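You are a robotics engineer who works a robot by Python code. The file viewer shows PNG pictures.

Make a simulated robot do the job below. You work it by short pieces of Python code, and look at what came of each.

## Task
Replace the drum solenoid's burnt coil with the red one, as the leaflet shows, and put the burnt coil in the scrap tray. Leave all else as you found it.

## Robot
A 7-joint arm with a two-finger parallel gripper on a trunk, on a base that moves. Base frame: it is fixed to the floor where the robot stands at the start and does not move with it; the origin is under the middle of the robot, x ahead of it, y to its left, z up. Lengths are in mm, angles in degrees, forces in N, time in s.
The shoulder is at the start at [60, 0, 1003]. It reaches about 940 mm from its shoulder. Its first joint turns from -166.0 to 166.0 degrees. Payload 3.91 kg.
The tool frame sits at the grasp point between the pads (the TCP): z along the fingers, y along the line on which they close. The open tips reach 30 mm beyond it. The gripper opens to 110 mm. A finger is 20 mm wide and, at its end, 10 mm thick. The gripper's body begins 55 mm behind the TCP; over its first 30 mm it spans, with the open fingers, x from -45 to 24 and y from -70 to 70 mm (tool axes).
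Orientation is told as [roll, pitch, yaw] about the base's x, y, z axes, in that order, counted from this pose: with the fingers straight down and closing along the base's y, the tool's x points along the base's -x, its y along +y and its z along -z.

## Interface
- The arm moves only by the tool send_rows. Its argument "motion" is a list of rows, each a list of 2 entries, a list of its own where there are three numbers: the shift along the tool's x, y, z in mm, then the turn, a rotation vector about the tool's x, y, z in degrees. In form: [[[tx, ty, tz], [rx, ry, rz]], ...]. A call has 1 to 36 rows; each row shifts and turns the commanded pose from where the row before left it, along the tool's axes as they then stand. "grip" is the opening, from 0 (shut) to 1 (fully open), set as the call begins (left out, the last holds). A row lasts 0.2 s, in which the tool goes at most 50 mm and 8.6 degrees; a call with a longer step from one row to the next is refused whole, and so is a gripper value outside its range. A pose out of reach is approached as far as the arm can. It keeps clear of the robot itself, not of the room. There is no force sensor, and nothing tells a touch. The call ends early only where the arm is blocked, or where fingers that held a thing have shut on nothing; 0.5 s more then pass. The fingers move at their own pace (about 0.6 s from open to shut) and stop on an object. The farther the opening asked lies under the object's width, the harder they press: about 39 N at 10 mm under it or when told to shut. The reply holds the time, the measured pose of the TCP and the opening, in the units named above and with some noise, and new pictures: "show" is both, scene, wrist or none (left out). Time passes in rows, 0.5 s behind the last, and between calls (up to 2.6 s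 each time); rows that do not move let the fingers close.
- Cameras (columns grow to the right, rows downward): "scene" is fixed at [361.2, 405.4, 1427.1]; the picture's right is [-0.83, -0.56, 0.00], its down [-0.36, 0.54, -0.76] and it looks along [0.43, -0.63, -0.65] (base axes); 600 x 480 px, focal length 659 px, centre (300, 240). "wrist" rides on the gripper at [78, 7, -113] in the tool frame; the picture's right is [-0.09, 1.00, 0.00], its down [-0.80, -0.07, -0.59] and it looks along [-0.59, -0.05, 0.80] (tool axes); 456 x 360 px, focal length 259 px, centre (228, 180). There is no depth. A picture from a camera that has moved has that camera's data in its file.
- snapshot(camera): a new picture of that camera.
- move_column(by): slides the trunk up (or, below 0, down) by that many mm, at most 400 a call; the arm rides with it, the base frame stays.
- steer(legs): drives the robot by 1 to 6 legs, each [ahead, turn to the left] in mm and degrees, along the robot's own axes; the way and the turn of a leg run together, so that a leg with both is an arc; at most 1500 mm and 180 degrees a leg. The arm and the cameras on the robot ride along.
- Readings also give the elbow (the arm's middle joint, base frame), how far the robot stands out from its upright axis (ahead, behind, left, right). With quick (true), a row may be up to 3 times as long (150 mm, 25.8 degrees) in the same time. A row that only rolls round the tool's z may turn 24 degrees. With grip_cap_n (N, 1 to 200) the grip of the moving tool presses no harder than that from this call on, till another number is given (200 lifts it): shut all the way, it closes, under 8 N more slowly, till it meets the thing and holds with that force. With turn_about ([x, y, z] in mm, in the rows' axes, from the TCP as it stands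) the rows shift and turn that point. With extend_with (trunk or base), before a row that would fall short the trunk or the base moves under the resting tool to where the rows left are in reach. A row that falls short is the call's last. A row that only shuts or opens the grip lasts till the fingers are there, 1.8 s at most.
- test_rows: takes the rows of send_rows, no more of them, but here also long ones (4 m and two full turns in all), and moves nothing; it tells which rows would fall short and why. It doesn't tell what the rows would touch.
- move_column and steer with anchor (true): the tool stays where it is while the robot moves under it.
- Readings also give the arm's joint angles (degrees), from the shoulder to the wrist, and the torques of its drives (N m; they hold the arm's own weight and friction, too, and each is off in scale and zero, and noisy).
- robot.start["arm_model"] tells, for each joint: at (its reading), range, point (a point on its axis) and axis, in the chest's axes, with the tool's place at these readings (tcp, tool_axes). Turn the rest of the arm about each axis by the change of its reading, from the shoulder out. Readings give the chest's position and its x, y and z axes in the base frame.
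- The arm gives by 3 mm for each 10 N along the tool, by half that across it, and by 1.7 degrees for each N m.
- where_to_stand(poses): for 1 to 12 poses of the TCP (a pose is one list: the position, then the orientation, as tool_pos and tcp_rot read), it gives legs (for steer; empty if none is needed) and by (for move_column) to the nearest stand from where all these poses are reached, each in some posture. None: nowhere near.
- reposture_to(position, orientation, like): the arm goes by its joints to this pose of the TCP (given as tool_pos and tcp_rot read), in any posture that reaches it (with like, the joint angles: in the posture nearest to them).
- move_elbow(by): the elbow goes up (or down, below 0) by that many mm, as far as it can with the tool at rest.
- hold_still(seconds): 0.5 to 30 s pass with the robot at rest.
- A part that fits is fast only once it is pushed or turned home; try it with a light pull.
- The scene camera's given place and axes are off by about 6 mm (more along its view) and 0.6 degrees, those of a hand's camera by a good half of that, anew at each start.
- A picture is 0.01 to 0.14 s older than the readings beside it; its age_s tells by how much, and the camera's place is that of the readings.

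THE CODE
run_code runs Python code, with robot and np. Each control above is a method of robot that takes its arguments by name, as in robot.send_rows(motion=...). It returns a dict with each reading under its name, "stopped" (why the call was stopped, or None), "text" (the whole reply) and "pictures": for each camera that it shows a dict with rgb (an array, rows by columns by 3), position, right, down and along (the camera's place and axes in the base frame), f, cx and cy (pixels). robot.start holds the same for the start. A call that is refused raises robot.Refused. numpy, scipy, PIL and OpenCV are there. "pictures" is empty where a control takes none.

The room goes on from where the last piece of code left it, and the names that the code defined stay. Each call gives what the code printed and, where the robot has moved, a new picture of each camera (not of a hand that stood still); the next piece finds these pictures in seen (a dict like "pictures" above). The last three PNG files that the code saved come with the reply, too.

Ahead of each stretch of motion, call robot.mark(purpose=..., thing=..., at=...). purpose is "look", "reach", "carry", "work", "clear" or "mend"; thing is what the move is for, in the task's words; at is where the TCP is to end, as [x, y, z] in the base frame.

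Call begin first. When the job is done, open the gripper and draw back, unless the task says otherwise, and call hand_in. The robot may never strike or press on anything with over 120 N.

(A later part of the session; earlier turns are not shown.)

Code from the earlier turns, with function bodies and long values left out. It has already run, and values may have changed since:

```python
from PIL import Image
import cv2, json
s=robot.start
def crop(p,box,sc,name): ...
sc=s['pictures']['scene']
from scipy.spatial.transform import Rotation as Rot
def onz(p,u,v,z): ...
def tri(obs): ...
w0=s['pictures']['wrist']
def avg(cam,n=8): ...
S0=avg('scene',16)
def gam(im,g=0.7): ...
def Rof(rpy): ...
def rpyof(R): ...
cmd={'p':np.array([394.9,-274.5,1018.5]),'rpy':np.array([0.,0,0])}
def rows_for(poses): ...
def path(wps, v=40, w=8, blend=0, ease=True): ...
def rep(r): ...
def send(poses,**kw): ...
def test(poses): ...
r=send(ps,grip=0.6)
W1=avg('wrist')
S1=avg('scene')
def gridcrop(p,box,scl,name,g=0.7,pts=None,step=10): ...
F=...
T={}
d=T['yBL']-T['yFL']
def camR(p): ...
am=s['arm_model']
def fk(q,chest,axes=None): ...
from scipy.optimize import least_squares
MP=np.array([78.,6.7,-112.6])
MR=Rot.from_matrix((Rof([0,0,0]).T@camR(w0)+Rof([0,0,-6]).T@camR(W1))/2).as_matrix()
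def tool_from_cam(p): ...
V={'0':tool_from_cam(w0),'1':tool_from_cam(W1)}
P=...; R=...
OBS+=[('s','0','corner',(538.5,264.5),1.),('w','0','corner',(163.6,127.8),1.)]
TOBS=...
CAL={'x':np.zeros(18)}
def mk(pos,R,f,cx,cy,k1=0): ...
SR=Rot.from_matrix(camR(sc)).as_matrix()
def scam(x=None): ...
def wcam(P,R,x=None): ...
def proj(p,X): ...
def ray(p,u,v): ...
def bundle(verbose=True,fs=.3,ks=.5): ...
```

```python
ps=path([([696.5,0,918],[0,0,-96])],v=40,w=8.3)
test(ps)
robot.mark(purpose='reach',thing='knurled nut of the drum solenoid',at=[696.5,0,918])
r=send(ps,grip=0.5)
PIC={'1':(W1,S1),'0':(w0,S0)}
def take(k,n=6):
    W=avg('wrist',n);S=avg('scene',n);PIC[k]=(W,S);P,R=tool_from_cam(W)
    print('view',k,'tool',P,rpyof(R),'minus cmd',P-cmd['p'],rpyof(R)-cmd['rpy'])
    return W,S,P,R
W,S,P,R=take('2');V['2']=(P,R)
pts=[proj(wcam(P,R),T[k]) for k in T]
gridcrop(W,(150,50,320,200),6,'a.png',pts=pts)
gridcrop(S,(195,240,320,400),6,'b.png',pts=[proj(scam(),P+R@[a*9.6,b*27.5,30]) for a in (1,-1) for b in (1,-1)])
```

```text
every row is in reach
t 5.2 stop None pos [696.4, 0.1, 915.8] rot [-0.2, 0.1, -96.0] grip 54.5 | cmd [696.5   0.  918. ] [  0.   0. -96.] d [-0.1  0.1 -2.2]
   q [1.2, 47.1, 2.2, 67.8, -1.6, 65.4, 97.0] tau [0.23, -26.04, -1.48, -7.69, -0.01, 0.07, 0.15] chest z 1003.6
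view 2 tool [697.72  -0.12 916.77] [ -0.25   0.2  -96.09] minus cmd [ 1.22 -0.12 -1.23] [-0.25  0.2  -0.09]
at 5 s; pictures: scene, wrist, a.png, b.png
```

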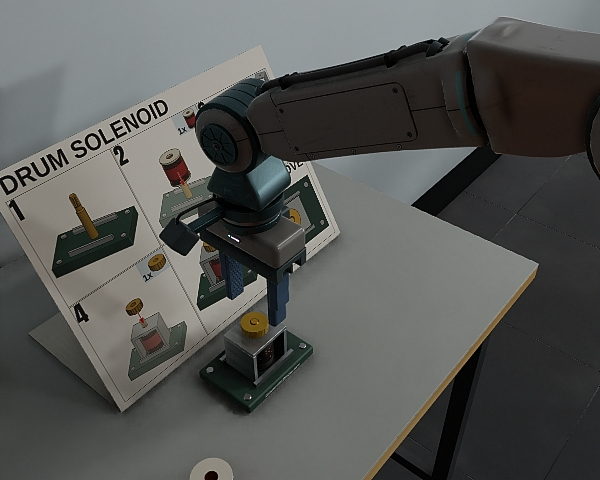

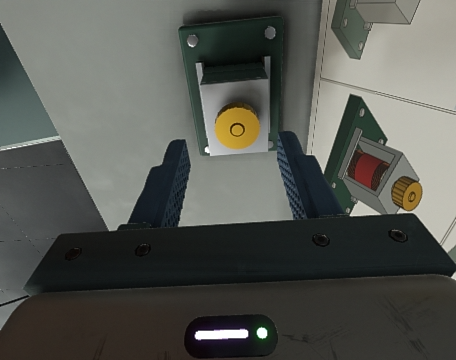

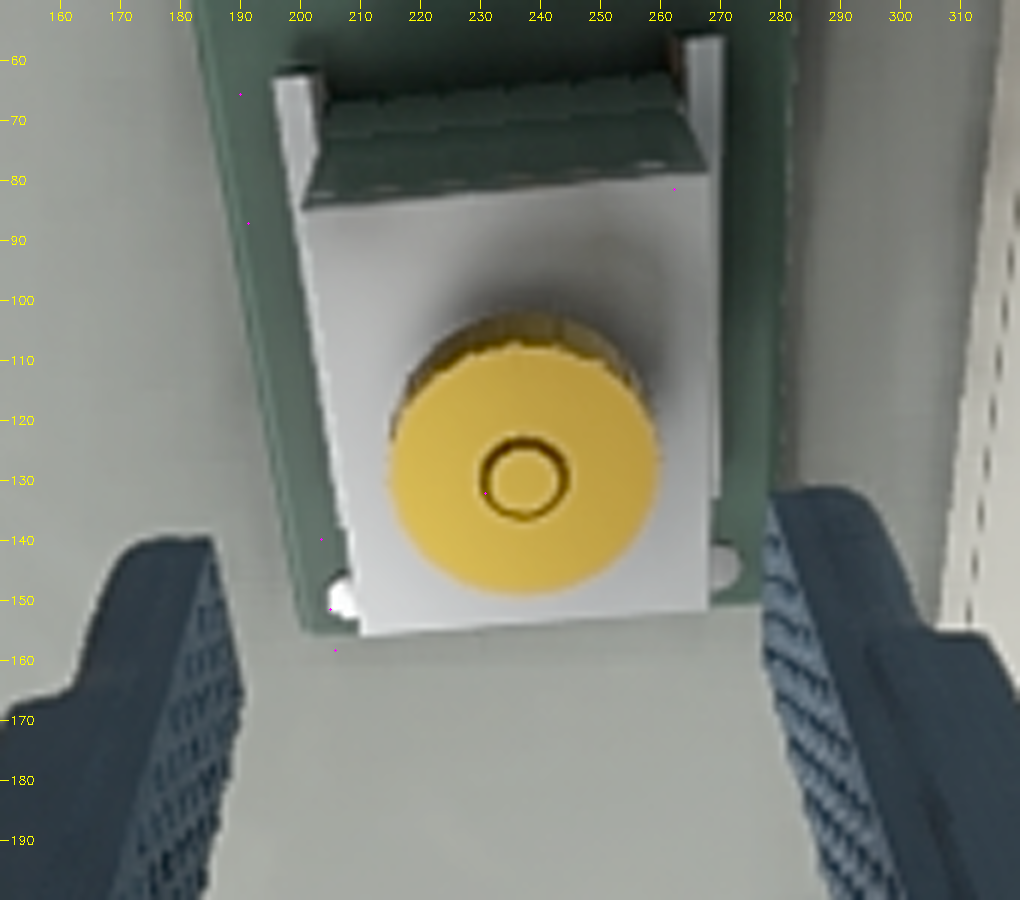

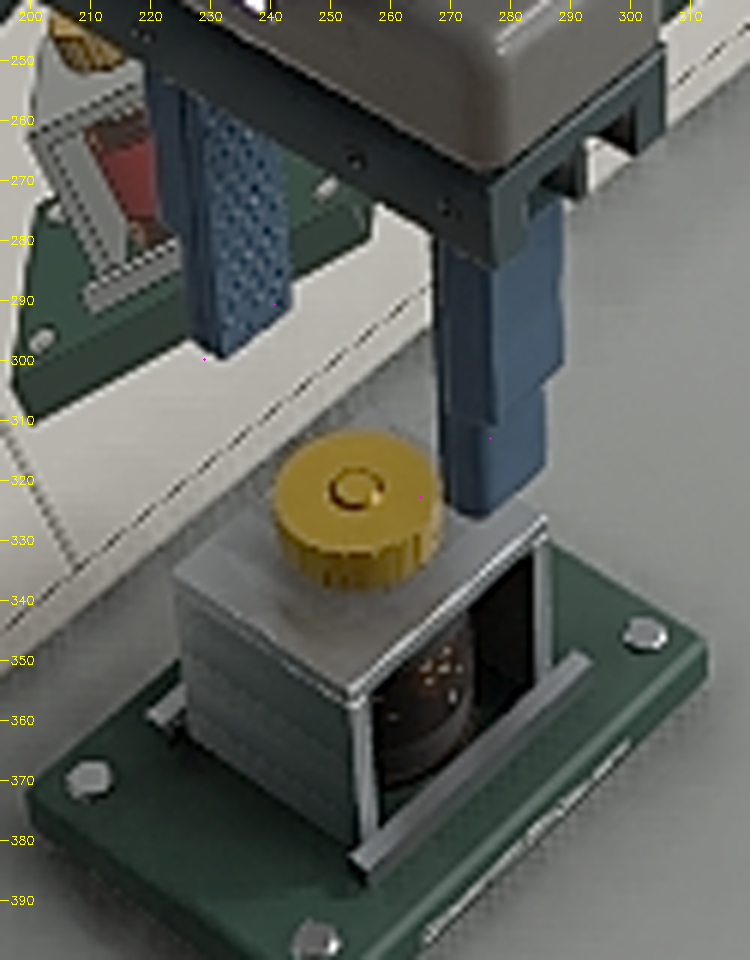

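```python
gridcrop(W,(175,10,290,100),9,'a.png')
gridcrop(W,(310,0,456,220),5,'b.png',g=1)
```

```text
at 5 s; pictures: a.png, b.png
```

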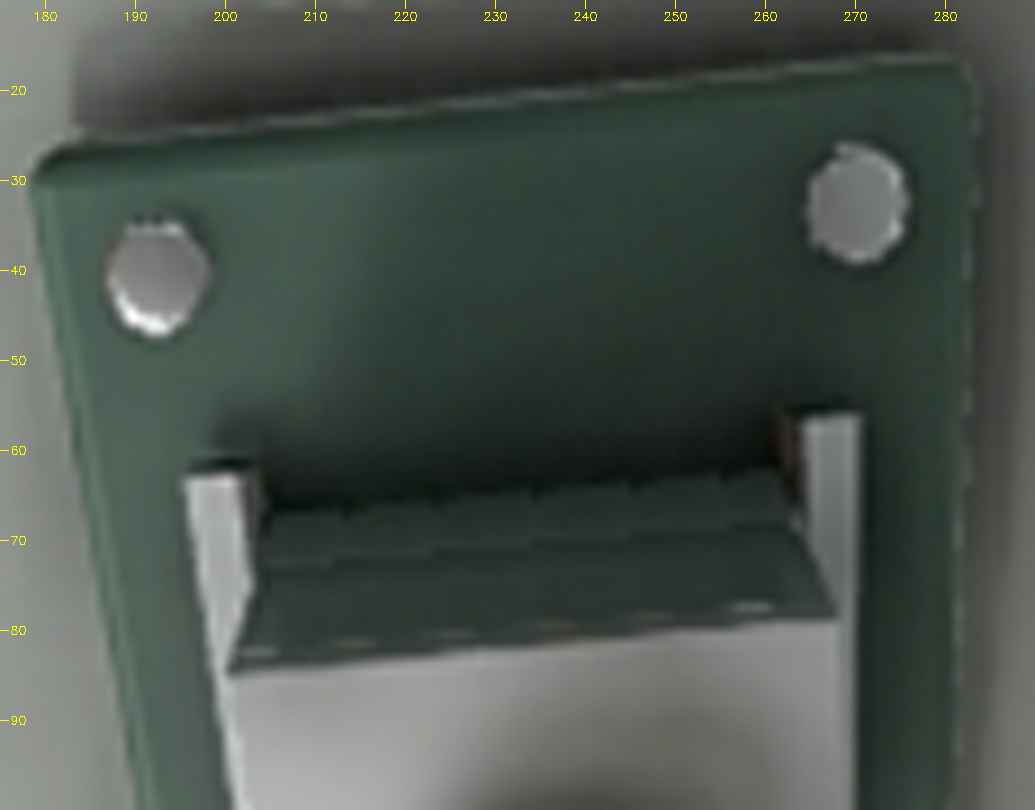

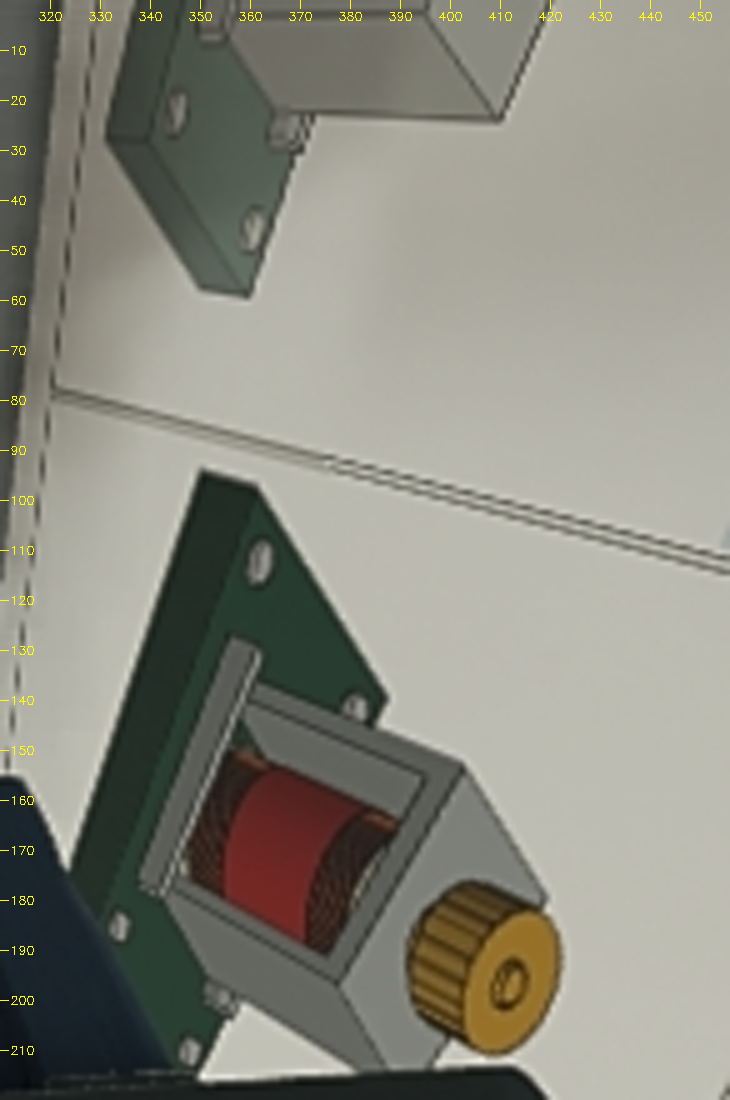

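```python
T['sBR']=np.array([722,-52,799.]);T['yBR']=np.array([718,-32,847.])
OBS+=[('w','2','nut',(237.3,129.5),.4),('w','2','sFL',(192.5,41.2),.5),('w','2','sBL',(270.3,33.0),.5),
('w','2','yFL',(200.3,85.1),.5),('w','2','yBL',(268.2,78.7),.5),('w','2','yFR',(209.8,156.0),.5),('w','2','yBR',(268.2,151.5),.5),
('w','2','rFL',(195.5,63.1),.6),('w','2','sFR',(208.7,149.7),.8),('w','2','sBR',(269.2,144.8),.8),('w','1','sBR',(197.1,193.6),.4),('w','1','yBR',(206.9,209.9),.7)]
TOBS+=[('w','2',1,-27.5,(185.3,139.3)),('w','2',-1,-27.5,(190.7,165.8)),('w','2',1,27.5,(278.0,131.9)),('w','2',-1,27.5,(277.0,159.5)),
('s','2',1,27.5,(231.8,300.3)),('s','2',-1,27.5,(243.8,291.2))]
bundle()
Wc=wcam(*CAL['vp']['2'])
z=T['nut'][2]
print('nut dia',np.linalg.norm(onz(Wc,214.8,130,z)-onz(Wc,260,127,z)),'hole',np.linalg.norm(onz(Wc,229.8,130,z)-onz(Wc,245,129,z)),'post',np.linalg.norm(onz(Wc,231.3,130,z)-onz(Wc,243.4,129,z)))
print('screw centre',np.mean([T[k] for k in ('sFL','sFR','sBL','sBR')],0),'yoke centre',np.mean([T[k] for k in ('yFL','yFR','yBL','yBR')],0))
```

```text
cost 24.46298289230459 66
[ 2.64 -4.18  3.85 -0.04 -0.27  0.28 -2.28 -3.15  1.66 -0.03 -0.09 -0.12
 -0.42 -0.03  0.01 -0.02  0.01 -0.13]
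[2.3  2.45 3.73 0.2  0.18 0.17 0.51 0.52 0.67 0.16 0.16 0.12 0.1  0.4
 0.29 0.29 0.5  0.49]
corner [ 473.06 -380.02  773.49] [2.15 2.54 4.07]
nut [700.61  -1.25 857.45] [0.66 0.68 1.2 ]
rFL [673.84  36.3  800.37] [0.76 0.73 1.8 ]
rFR [667.66 -31.55 799.75] [2.2  2.03 3.88]
red [631.19 164.72 824.97] [1.21 0.96 2.19]
sBL [736.43  45.46 794.83] [0.84 0.67 1.4 ]
sBR [725.65 -53.35 794.84] [0.96 0.95 1.4 ]
sFL [674.93  51.57 794.85] [0.7  0.62 1.39]
sFR [664.65 -47.19 794.86] [0.75 0.85 1.39]
yBL [726.98  25.04 842.72] [0.78 0.77 1.76]
yBR [721.18 -32.34 842.26] [0.79 1.11 1.85]
yFL [680.2   29.78 842.61] [0.68 0.69 1.49]
yFR [673.56 -26.95 843.42] [0.69 0.91 1.5 ]
view 0 [ 0.07 -0.02  0.04 -0.   -0.01  0.  ]
view 1 [ 0.42  0.22 -0.01 -0.02 -0.02 -0.01]
view 2 [-0.49 -0.11 -0.08  0.   -0.    0.  ]
nut dia 31.997462784362117 hole 10.786449812133522 post 8.596468892759704
screw centre [700.41  -0.88 794.85] yoke centre [700.48  -1.12 842.75]
at 5 s; pictures: none, as the robot has not moved
```

```python
ps=path([([699.8,-0.9,897],[0,0,-120]),([699.8,-0.9,877],[0,0,-126])],v=12,w=8,blend=6)
robot.mark(purpose='reach',thing='knurled nut of the drum solenoid',at=[700,-1,876])
r=send(ps,grip=0.42)
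W,S,P,R=take('3')
pts=[proj(wcam(P,R),T[k]) for k in T]
gridcrop(W,(160,80,310,220),6,'a.png',pts=pts+[proj(wcam(P,R),P+R@[0,0,P[2]-857.4])])
gridcrop(S,(195,270,320,400),6,'b.png',pts=[proj(scam(),P+R@[a*9.6,b*23,30]) for a in (1,-1) for b in (1,-1)])
```

```text
t 6.8 stop None pos [700.2, -1.2, 875.1] rot [0.0, -0.1, -125.8] grip 46.6 | cmd [699.8  -0.9 877. ] [   0.    0. -126.] d [ 0.4 -0.3 -1.9]
   q [-1.7, 50.2, -3.2, 68.8, 2.7, 61.1, 124.1] tau [0.44, -26.12, -1.94, -7.3, 0.0, 0.09, 0.14] chest z 1003.5
view 3 tool [700.68  -1.12 873.66] [  -0.08   -0.03 -125.79] minus cmd [ 0.88 -0.22 -3.34] [-0.08 -0.03  0.21]
at 7 s; pictures: scene, wrist, a.png, b.png
```

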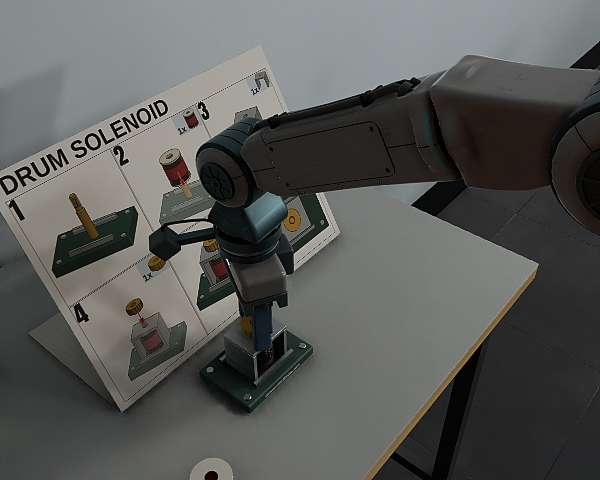

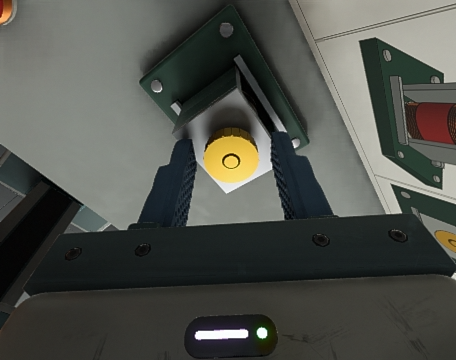

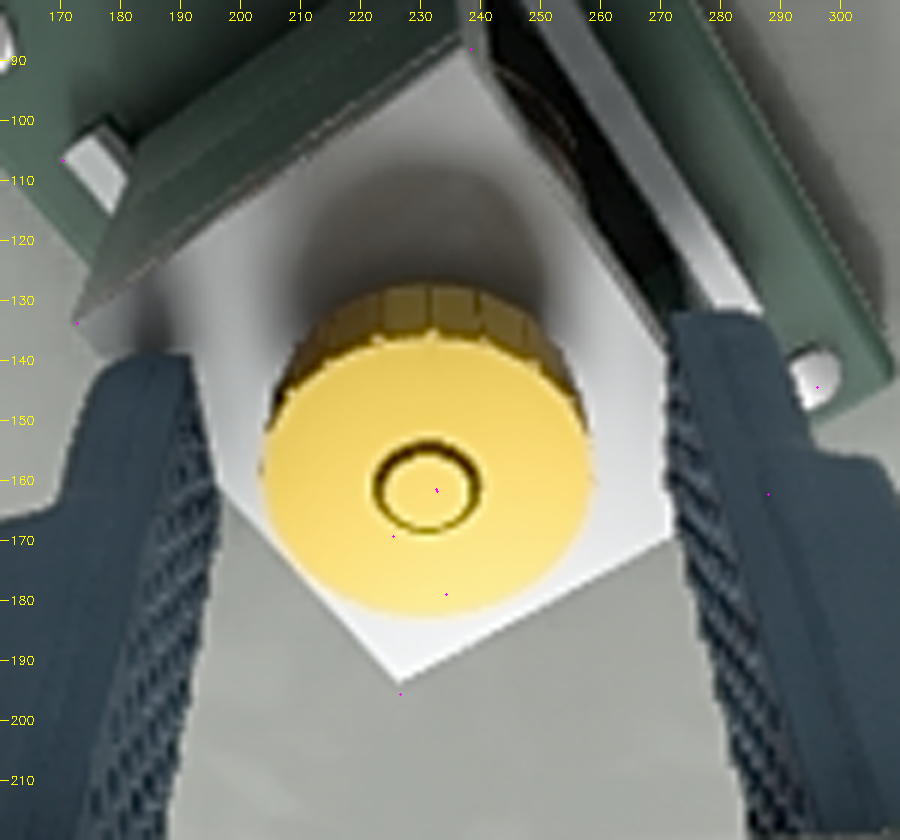

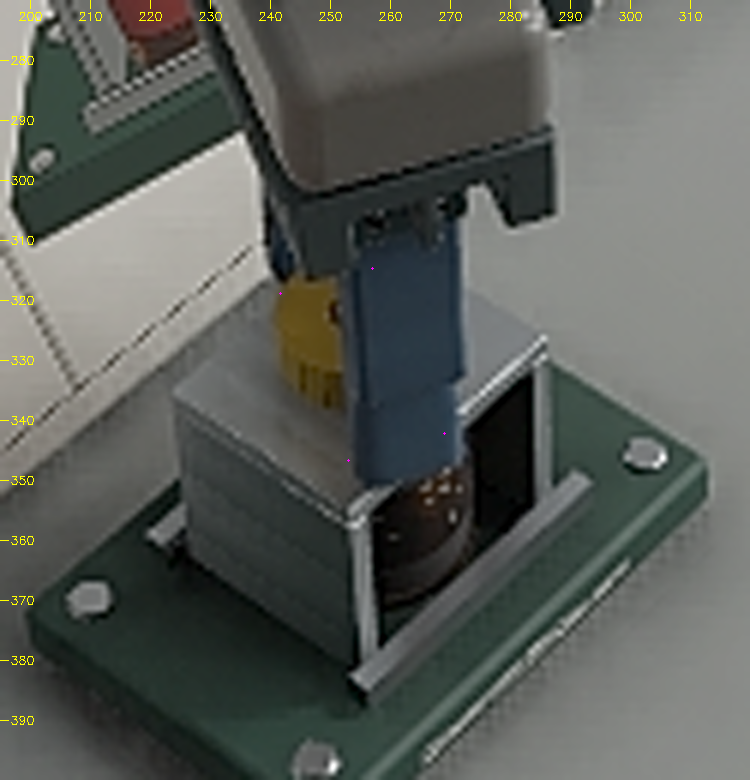

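```python
def blob(W,uv,rad=10,thr=None):
    # centroid of the pale screw head on the green plate
    u,v=int(round(uv[0])),int(round(uv[1]));x0=max(u-rad,0);y0=max(v-rad,0)
    g=W['rgb'][y0:v+rad,x0:u+rad,0].astype(np.float32)
    g=cv2.resize(g,None,fx=8,fy=8,interpolation=cv2.INTER_CUBIC)
    bg=np.median(np.r_[g[0],g[-1],g[:,0],g[:,-1]]);c=np.median(g[(v-y0)*8-12:(v-y0)*8+12,(u-x0)*8-12:(u-x0)*8+12])
    m=(g>(bg+c)/2).astype(np.uint8);n,l,st,ce=cv2.connectedComponentsWithStats(m);k=l[(v-y0)*8,(u-x0)*8]
    return (ce[k]+.5)/8+[x0,y0],st[k,4]/64
V['3']=(P,R)
for k in ('sFL','sBL'):
    uv,a=blob(W,proj(wcam(P,R),T[k]),12);print(k,uv,a,proj(wcam(P,R),T[k]));OBS.append(('w','3',k,tuple(uv),.5))
OBS+=[('w','3','nut',(231.2,160.8),.4),('w','3','yFR',(226.5,194.2),.5),('w','3','yBL',(236.5,87.0),.6),('w','3','yFL',(171.8,133.6),.8),('w','3','rFL',(169.7,106.2),.6)]
TOBS+=[('w','3',1,-23.2,(191.7,139.0)),('w','3',1,23.2,(271.2,132.3))]
bundle()
print(CAL['vp']['3'][0],rpyof(CAL['vp']['3'][1]))
```

```text
sFL [156.64  86.87] 109.875 [156.84  87.08]
sBL [226.32  29.7 ] 160.140625 [227.35  30.14]
cost 35.06411326185733 84
[ 2.52 -4.56  4.09 -0.1  -0.27  0.24 -2.21 -3.02  1.83  0.03 -0.11 -0.12
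 -0.43 -0.03  0.01 -0.02  0.02 -0.12]
[2.26 2.41 3.55 0.19 0.18 0.16 0.48 0.51 0.66 0.16 0.15 0.11 0.1  0.4
 0.29 0.29 0.5  0.49]
corner [ 473.05 -380.18  772.91] [2.14 2.54 4.05]
nut [700.35  -0.89 857.26] [0.47 0.54 0.94]
rFL [673.63  36.48 800.07] [0.59 0.54 1.42]
rFR [667.49 -31.4  799.34] [2.16 2.   3.83]
red [630.97 164.86 824.75] [1.16 0.87 2.11]
sBL [736.24  45.65 794.34] [0.55 0.52 1.16]
sBR [725.48 -53.18 794.35] [0.8  0.83 1.17]
sFL [674.78  51.6  794.35] [0.52 0.49 1.15]
sFR [664.5  -47.07 794.37] [0.63 0.73 1.16]
yBL [726.71  25.5  842.61] [0.51 0.58 1.35]
yBR [721.01 -32.14 841.83] [0.64 1.05 1.75]
yFL [679.98  29.98 842.52] [0.55 0.54 1.2 ]
yFR [673.54 -27.1  842.36] [0.56 0.71 1.16]
view 0 [ 0.06 -0.02  0.03 -0.   -0.01  0.  ]
view 1 [ 0.36  0.37 -0.08 -0.01 -0.01  0.  ]
view 2 [-0.66  0.09 -0.38 -0.    0.    0.03]
view 3 [ 0.18 -0.35  0.38  0.01 -0.   -0.03]
[700.86  -1.47 874.03] [  -0.09   -0.02 -125.81]
at 7 s; pictures: none, as the robot has not moved
```

```python
robot.mark(purpose='work',thing='knurled nut: grip and unscrew',at=[700,-1,875])
p0=np.array([699.3,-0.35,877.6])
r=send([(p0,[0,0,-126]),(p0,[0,0,-126]),(p0,[0,0,-126])],grip=0)
Wg,Sg,P,R=take('4')
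ps=[(p0+[0,0,1.0*i/8],[0,0,-126+15*i]) for i in range(1,9)]
try:
    r=send(ps)
except robot.Refused as e:
    print('refused',e)
    ps=[(p0+[0,0,1.0*i/14],[0,0,-126+120*i/14]) for i in range(1,15)]
    r=send(ps)
W,S,P,R=take('5')
gridcrop(Wg,(160,80,310,220),6,'a.png')
gridcrop(W,(140,80,330,220),6,'b.png',pts=[proj(wcam(P,R),T[k]) for k in T])
gridcrop(S,(195,270,320,400),6,'c.png')
```

```text
t 7.8 stop None pos [699.0, -0.1, 875.5] rot [-0.1, -0.2, -125.8] grip 30.6 | cmd [699.3   -0.35 877.6 ] [   0.    0. -126.] d [-0.3   0.25 -2.1 ]
   q [-1.7, 50.2, -3.2, 69.0, 2.8, 61.1, 124.1] tau [0.14, -28.04, -1.97, -7.92, 0.05, -0.43, 0.14] chest z 1003.4
view 4 tool [699.68  -0.93 875.25] [  -0.17   -0.17 -125.79] minus cmd [ 0.38 -0.58 -2.35] [-0.17 -0.17  0.21]
t 9.8 stop None pos [700.7, -0.3, 875.8] rot [0.0, -0.3, -5.3] grip 30.4 | cmd [699.3   -0.35 878.6 ] [ 0.  0. -6.] d [ 1.4   0.05 -2.8 ]
   q [12.1, 51.7, 22.3, 69.4, -19.8, 62.1, 17.1] tau [-0.05, -27.01, 1.93, -6.17, 0.09, 0.79, 0.17] chest z 1003.2
view 5 tool [700.17  -0.16 875.33] [ 0.02 -0.39 -5.49] minus cmd [ 0.87  0.19 -3.27] [ 0.02 -0.39  0.51]
at 10 s; pictures: scene, wrist, a.png, b.png, c.png
```

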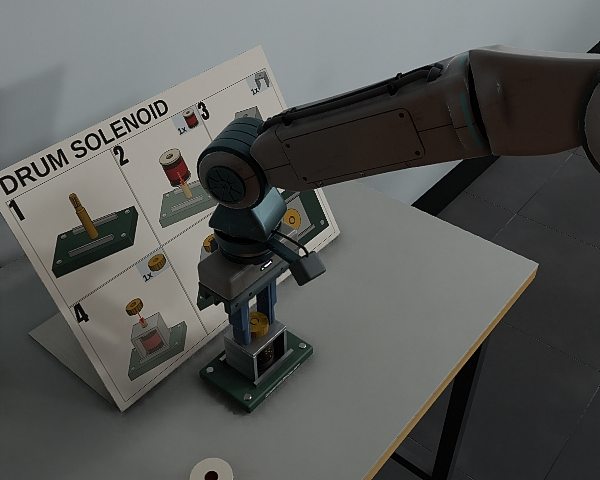

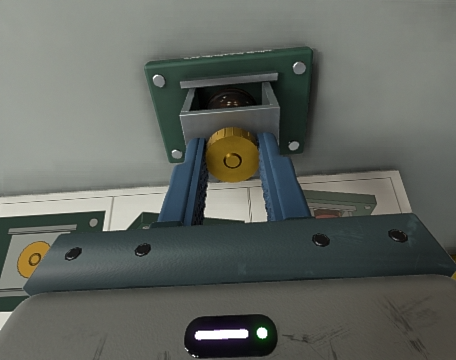

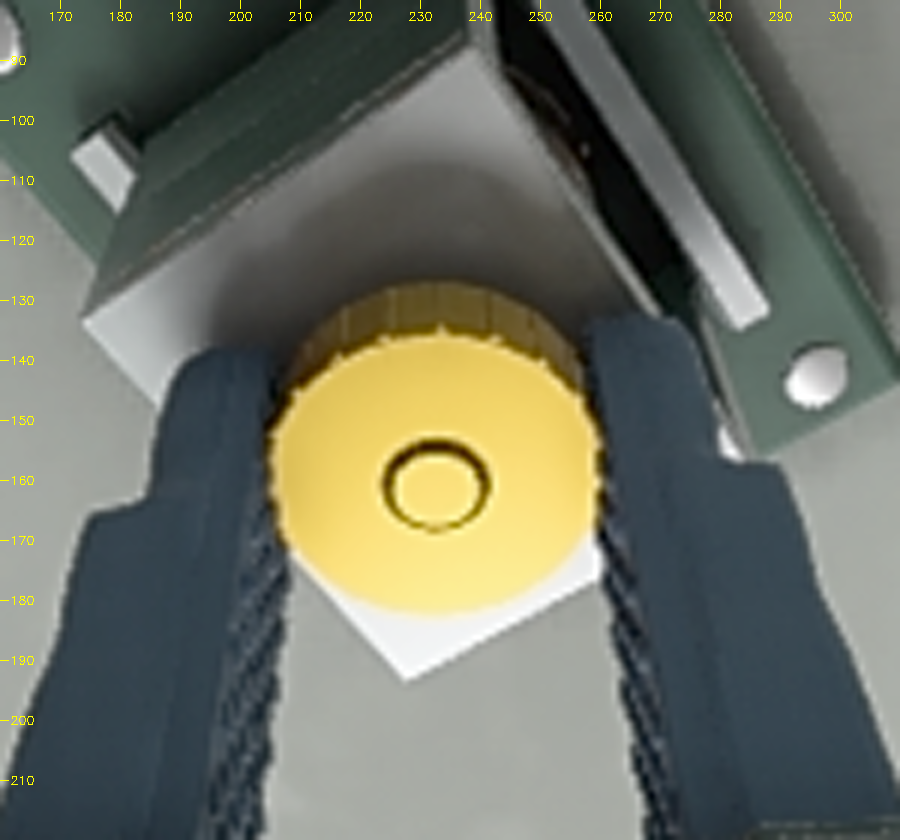

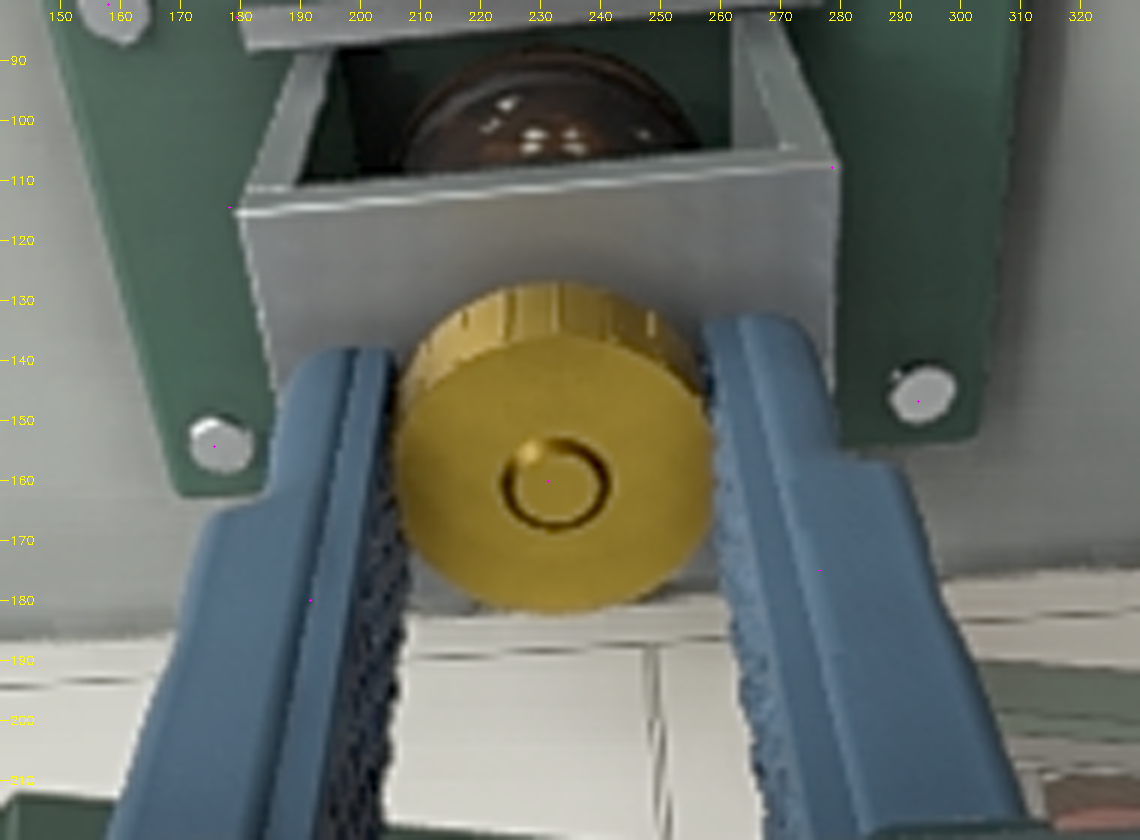

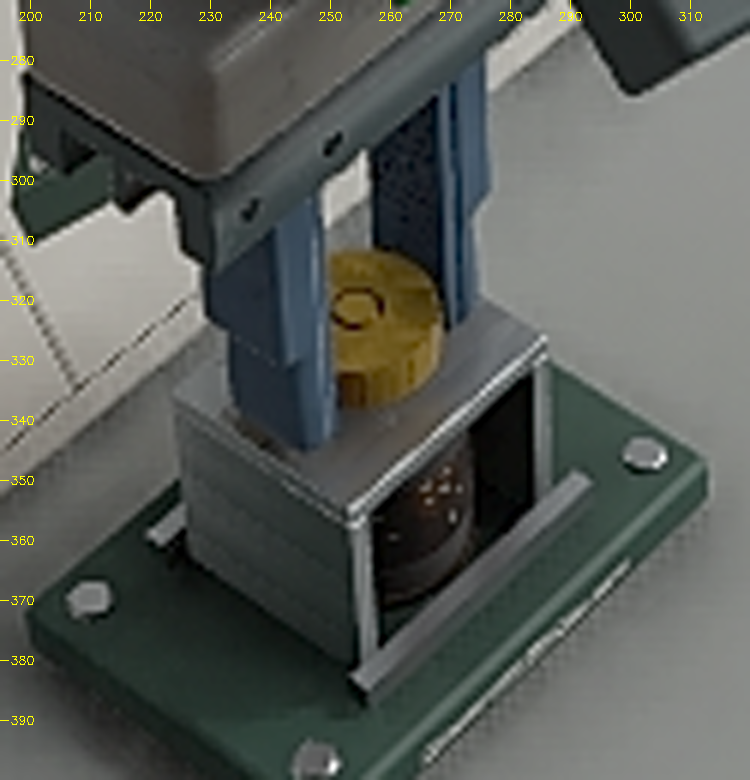

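```python
V['5']=(P,R)
for k in ('sFL','sBL','sFR','sBR'):
    uv,a=blob(W,proj(wcam(P,R),T[k]),9);print(k,uv,a,proj(wcam(P,R),T[k]));OBS.append(('w','5',k,tuple(uv),.5))
print('yellow',onz(wcam(P,R),453,265,790))
gridcrop(W,(400,220,456,300),10,'c.png')
p0=cmd['p'].copy()
ps=[(p0+[0,0,3.0*i/9],[0,0,-6+20*i]) for i in range(1,10)]
test(ps)
robot.mark(purpose='work',thing='knurled nut: unscrew',at=[700,-1,879])
r=send(ps)
W,S,P,R=take('6')
gridcrop(W,(140,60,330,220),6,'a.png',pts=[proj(wcam(P,R),T[k]) for k in T])
gridcrop(S,(195,270,320,400),6,'b.png')
print(r['text'])
```

```text
sFL [299.14  67.96] 129.328125 [298.65  69.07]
sBL [293.94 145.92] 70.3125 [292.99 146.81]
sFR [158.62  80.69] 116.34375 [158.03  80.68]
sBR [176.61 154.25] 73.484375 [175.59 154.34]
yellow [944.3  236.48 790.  ]
every row is in reach
t 11.9 stop None pos [699.3, 0.4, 877.2] rot [0.1, -0.1, 173.8] grip 30.3 | cmd [699.3   -0.35 881.6 ] [  0.   0. 174.] d [ 0.    0.75 -4.4 ]
   q [27.4, 62.4, 56.8, 69.2, -50.8, 73.2, -146.5] tau [0.96, -29.04, 6.81, -7.15, -0.27, -0.05, 0.06] chest z 1002.8
view 6 tool [700.28  -0.75 876.11] [  0.14  -0.02 173.92] minus cmd [ 0.98 -0.4  -5.49] [ 0.14 -0.02 -0.08]
clock: 11.9
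tool_pos: [699.3, 0.4, 877.2]
tcp_rot: [0.1, -0.1, 173.8]
grip_width: 30.3
joint angles: [27.4, 62.4, 56.8, 69.2, -50.8, 73.2, -146.5]
joint torques: [0.96, -29.04, 6.81, -7.15, -0.27, -0.05, 0.06]
elbow: [382.8, -132.7, 1161.5]
joints allow a turn about the tool's z of: [360.0, -30.0]
trunk travel left (down, up): [-448.0, 162.0]
robot x, y, heading: [1.1, 1.1, 0.1]
stands out: [802.0, 250.0, 258.0, 258.0]
chest position: [0.7, 0.6, 1002.8]
chest axes: [[1.0, -0.0002, -0.0004], [0.0002, 1.0, -0.0002], [0.0004, 0.0002, 1.0]]
at 12 s; pictures: scene, wrist, c.png, a.png, b.png
```

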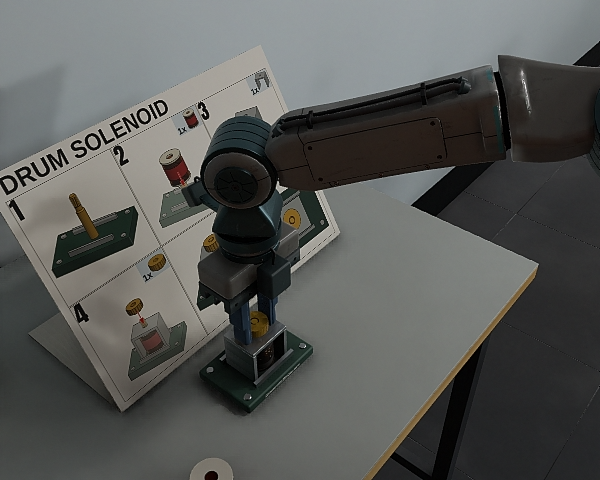

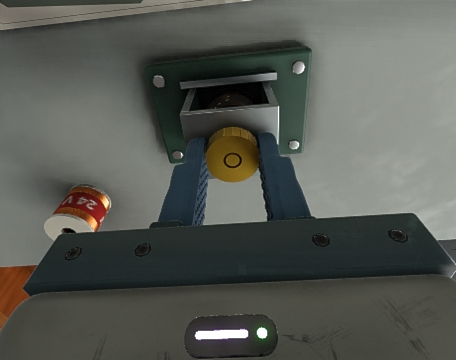

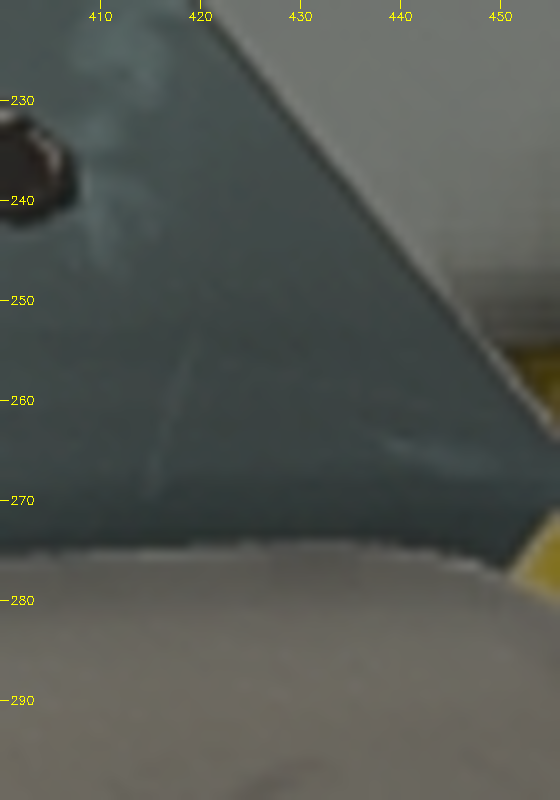

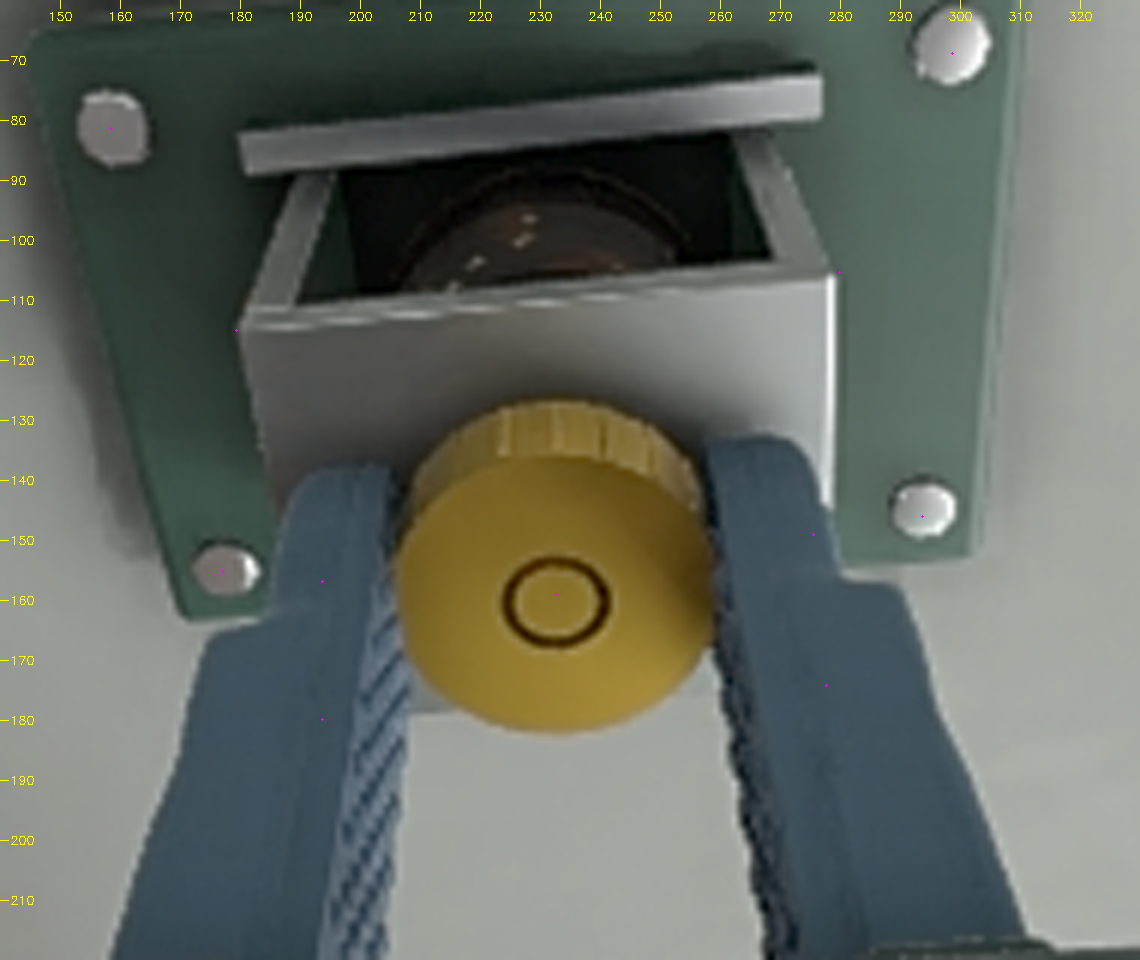

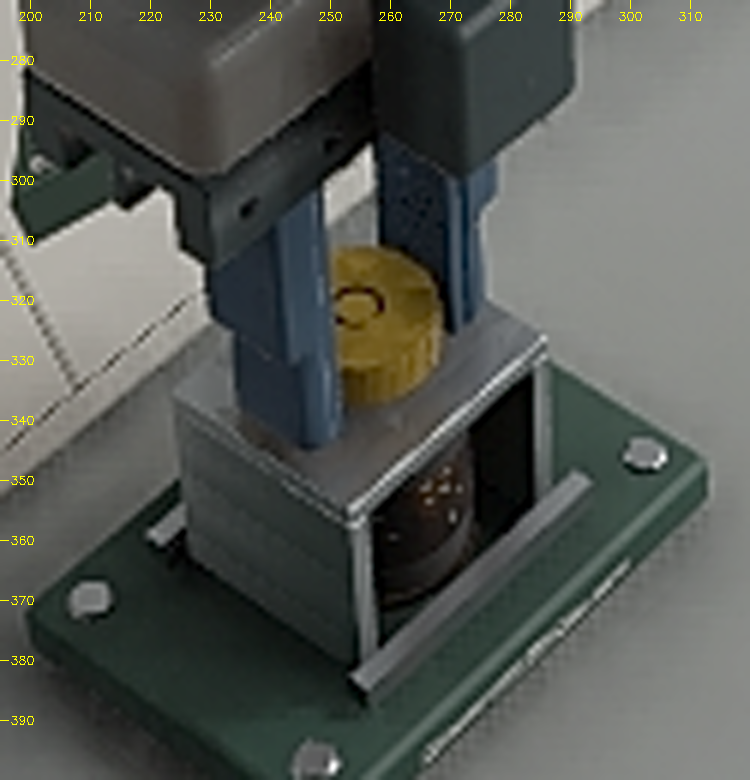

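```python
def yel(S):
    a=S['rgb'].astype(float);return (a[...,0]+a[...,1])/2-a[...,2]
def nutedges(S,cols=range(252,260)):
    Y=yel(S)/(S['rgb'].astype(float).sum(2)+1);pr=Y[285:345,list(cols)].mean(1);h=np.percentile(pr,85)/2
    i=np.where(pr>h)[0];a=i[0];b=i[-1]
    return 285+a-(pr[a]-h)/(pr[a]-pr[a-1])+.5,285+b+(pr[b]-h)/(pr[b]-pr[b+1])+.5
print('px per mm',proj(scam(),T['nut']+[0,0,1])-proj(scam(),T['nut']))
for k in '01256': print(k,nutedges(PIC[k][1]))
ims=[cv2.resize(gam(PIC[k][1]['rgb'])[303:345,235:275],None,fx=11,fy=11,interpolation=cv2.INTER_CUBIC) for k in '056']
Image.fromarray(np.hstack(ims)).save('a.png')
ims=[cv2.resize(gam(PIC[k][0]['rgb'],1)[145:176,217:249],None,fx=14,fy=14,interpolation=cv2.INTER_CUBIC) for k in '456']
Image.fromarray(np.hstack(ims)).save('b.png')
V['6']=(P,R)
for k in ('sFL','sBL','sFR','sBR'):
    uv,a=blob(W,proj(wcam(P,R),T[k]),9);OBS.append(('w','6',k,tuple(uv),.5))
bundle()
for k in '356': print(k,CAL['vp'][k][0])
gridcrop(S0,(60,185,110,245),14,'c.png')
```

```text
px per mm [-0.04 -0.58]
0 (np.float64(312.2541528199598), np.float64(338.3473004020261))
1 (np.float64(312.2561104141694), np.float64(338.2904533178554))
2 (np.float64(312.2232485726883), np.float64(338.3540251456642))
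5 (np.float64(311.5719783857704), np.float64(337.98460621083507))
6 (np.float64(311.1151871102279), np.float64(337.4729297394363))
cost 40.48616109471896 100
[ 2.46 -4.11  3.69 -0.06 -0.27  0.17 -2.08 -3.05  1.84  0.02 -0.16 -0.13
 -0.43 -0.03  0.   -0.01  0.01 -0.12]
[2.2  2.3  3.42 0.18 0.17 0.16 0.45 0.49 0.66 0.15 0.15 0.11 0.1  0.4
 0.29 0.29 0.5  0.48]
corner [ 473.01 -380.3   773.44] [2.06 2.52 3.93]
nut [700.32  -0.9  857.16] [0.38 0.44 0.85]
rFL [673.53  36.48 799.95] [0.51 0.48 1.31]
rFR [667.44 -31.48 799.24] [2.14 1.97 3.79]
red [630.82 164.86 824.44] [1.13 0.84 2.03]
sBL [736.14  45.73 794.06] [0.41 0.4  0.92]
sBR [725.82 -53.21 794.04] [0.45 0.5  0.93]
sFL [674.57  51.51 794.04] [0.39 0.38 0.91]
sFR [664.76 -47.44 794.03] [0.42 0.48 0.92]
yBL [726.67  25.49 842.46] [0.42 0.5  1.26]
yBR [720.98 -32.16 841.72] [0.57 0.99 1.69]
yFL [679.92  29.98 842.4 ] [0.47 0.47 1.11]
yFR [673.49 -27.1  842.29] [0.49 0.63 1.08]
view 0 [ 0.08 -0.03  0.04 -0.01 -0.01  0.  ]
view 1 [ 0.26  0.44 -0.07 -0.01  0.01  0.03]
view 2 [-0.66  0.13 -0.42 -0.    0.    0.05]
view 3 [ 0.16 -0.33  0.35  0.01  0.   -0.01]
view 5 [ 0.14 -0.55  0.17 -0.01 -0.01 -0.04]
view 6 [-0.05  0.41 -0.12  0.01  0.   -0.04]
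3 [700.85  -1.45 874.  ]
5 [700.31  -0.71 875.5 ]
6 [700.23  -0.33 875.99]
at 12 s; pictures: a.png, b.png, c.png
```

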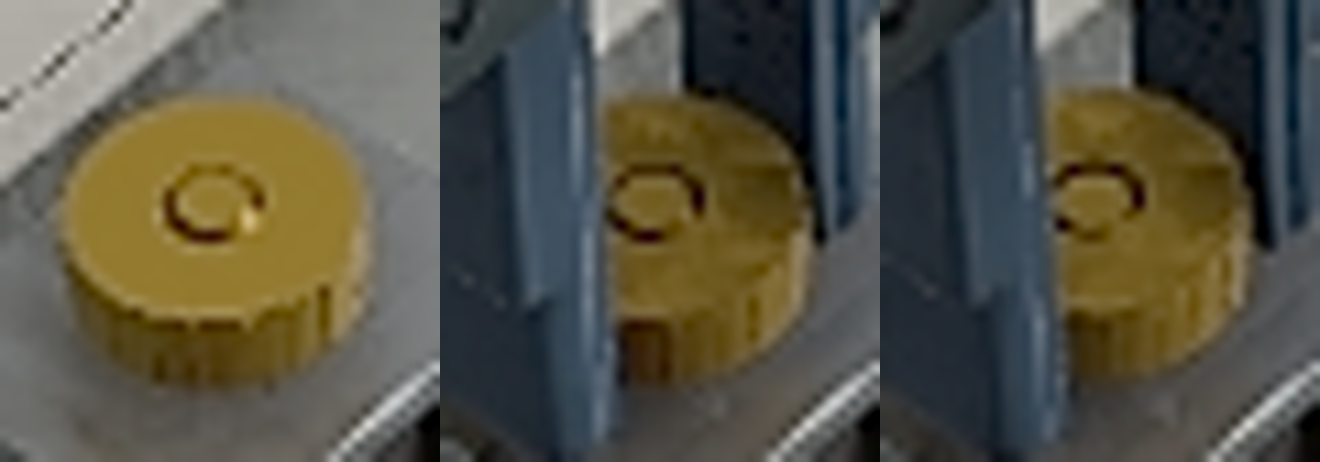

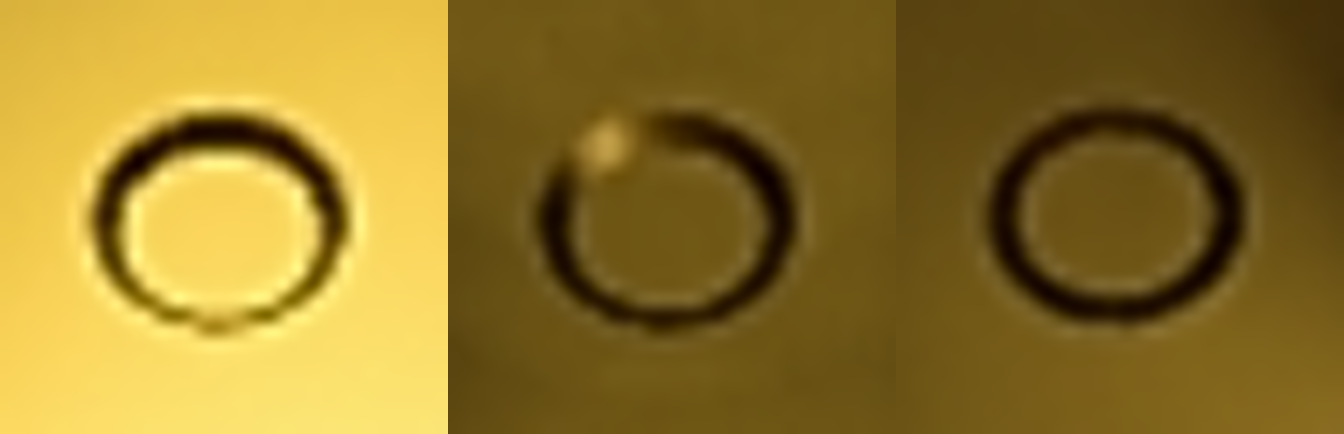

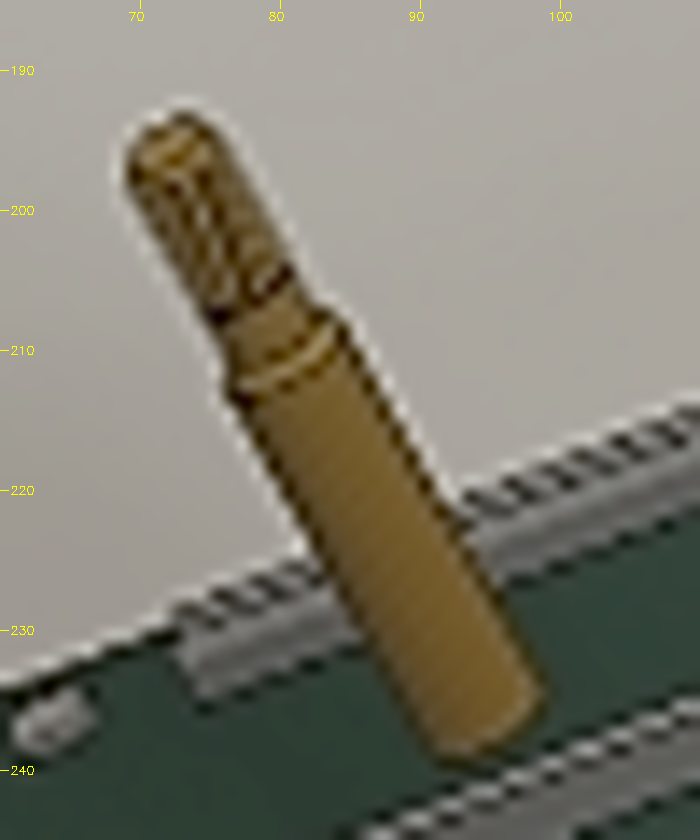

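```python
p0=cmd['p'].copy()
ps=[(p0+[0,0,1.5*i],[0,0,174+8*i]) for i in range(1,3)]
robot.mark(purpose='work',thing='knurled nut: unscrew with a light pull',at=[700,-1,880])
r=send(ps)
W,S,P,R=take('7')
print(nutedges(S,range(254,260)),nutedges(PIC['6'][1],range(254,260)),nutedges(S0,range(254,260)))
ims=[cv2.resize(gam(PIC[k][1]['rgb'])[303:345,235:275],None,fx=11,fy=11,interpolation=cv2.INTER_CUBIC) for k in '067']
Image.fromarray(np.hstack(ims)).save('a.png')
ims=[cv2.resize(gam(PIC[k][0]['rgb'],1)[145:176,217:249],None,fx=14,fy=14,interpolation=cv2.INTER_CUBIC) for k in '467']
Image.fromarray(np.hstack(ims)).save('b.png')
```

```text
t 12.7 stop None pos [699.5, 0.2, 877.4] rot [0.1, -0.1, -169.8] grip 29.9 | cmd [699.3   -0.35 884.6 ] [  0.   0. 190.] d [ 0.2   0.55 -7.2 ]
   q [28.0, 63.3, 58.8, 69.2, -52.5, 74.4, -162.0] tau [0.51, -35.0, 9.84, -8.56, -0.21, -0.23, 0.1] chest z 1002.8
view 7 tool [700.46  -0.76 875.87] [  -0.     -0.2  -169.81] minus cmd [ 1.16 -0.41 -8.73] [  -0.     -0.2  -359.81]
(np.float64(311.5231109953719), np.float64(336.1452539646117)) (np.float64(310.9532993847164), np.float64(337.5937011944566)) (np.float64(312.28961092871367), np.float64(338.2949278429302))
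at 13 s; pictures: scene, wrist, a.png, b.png
```

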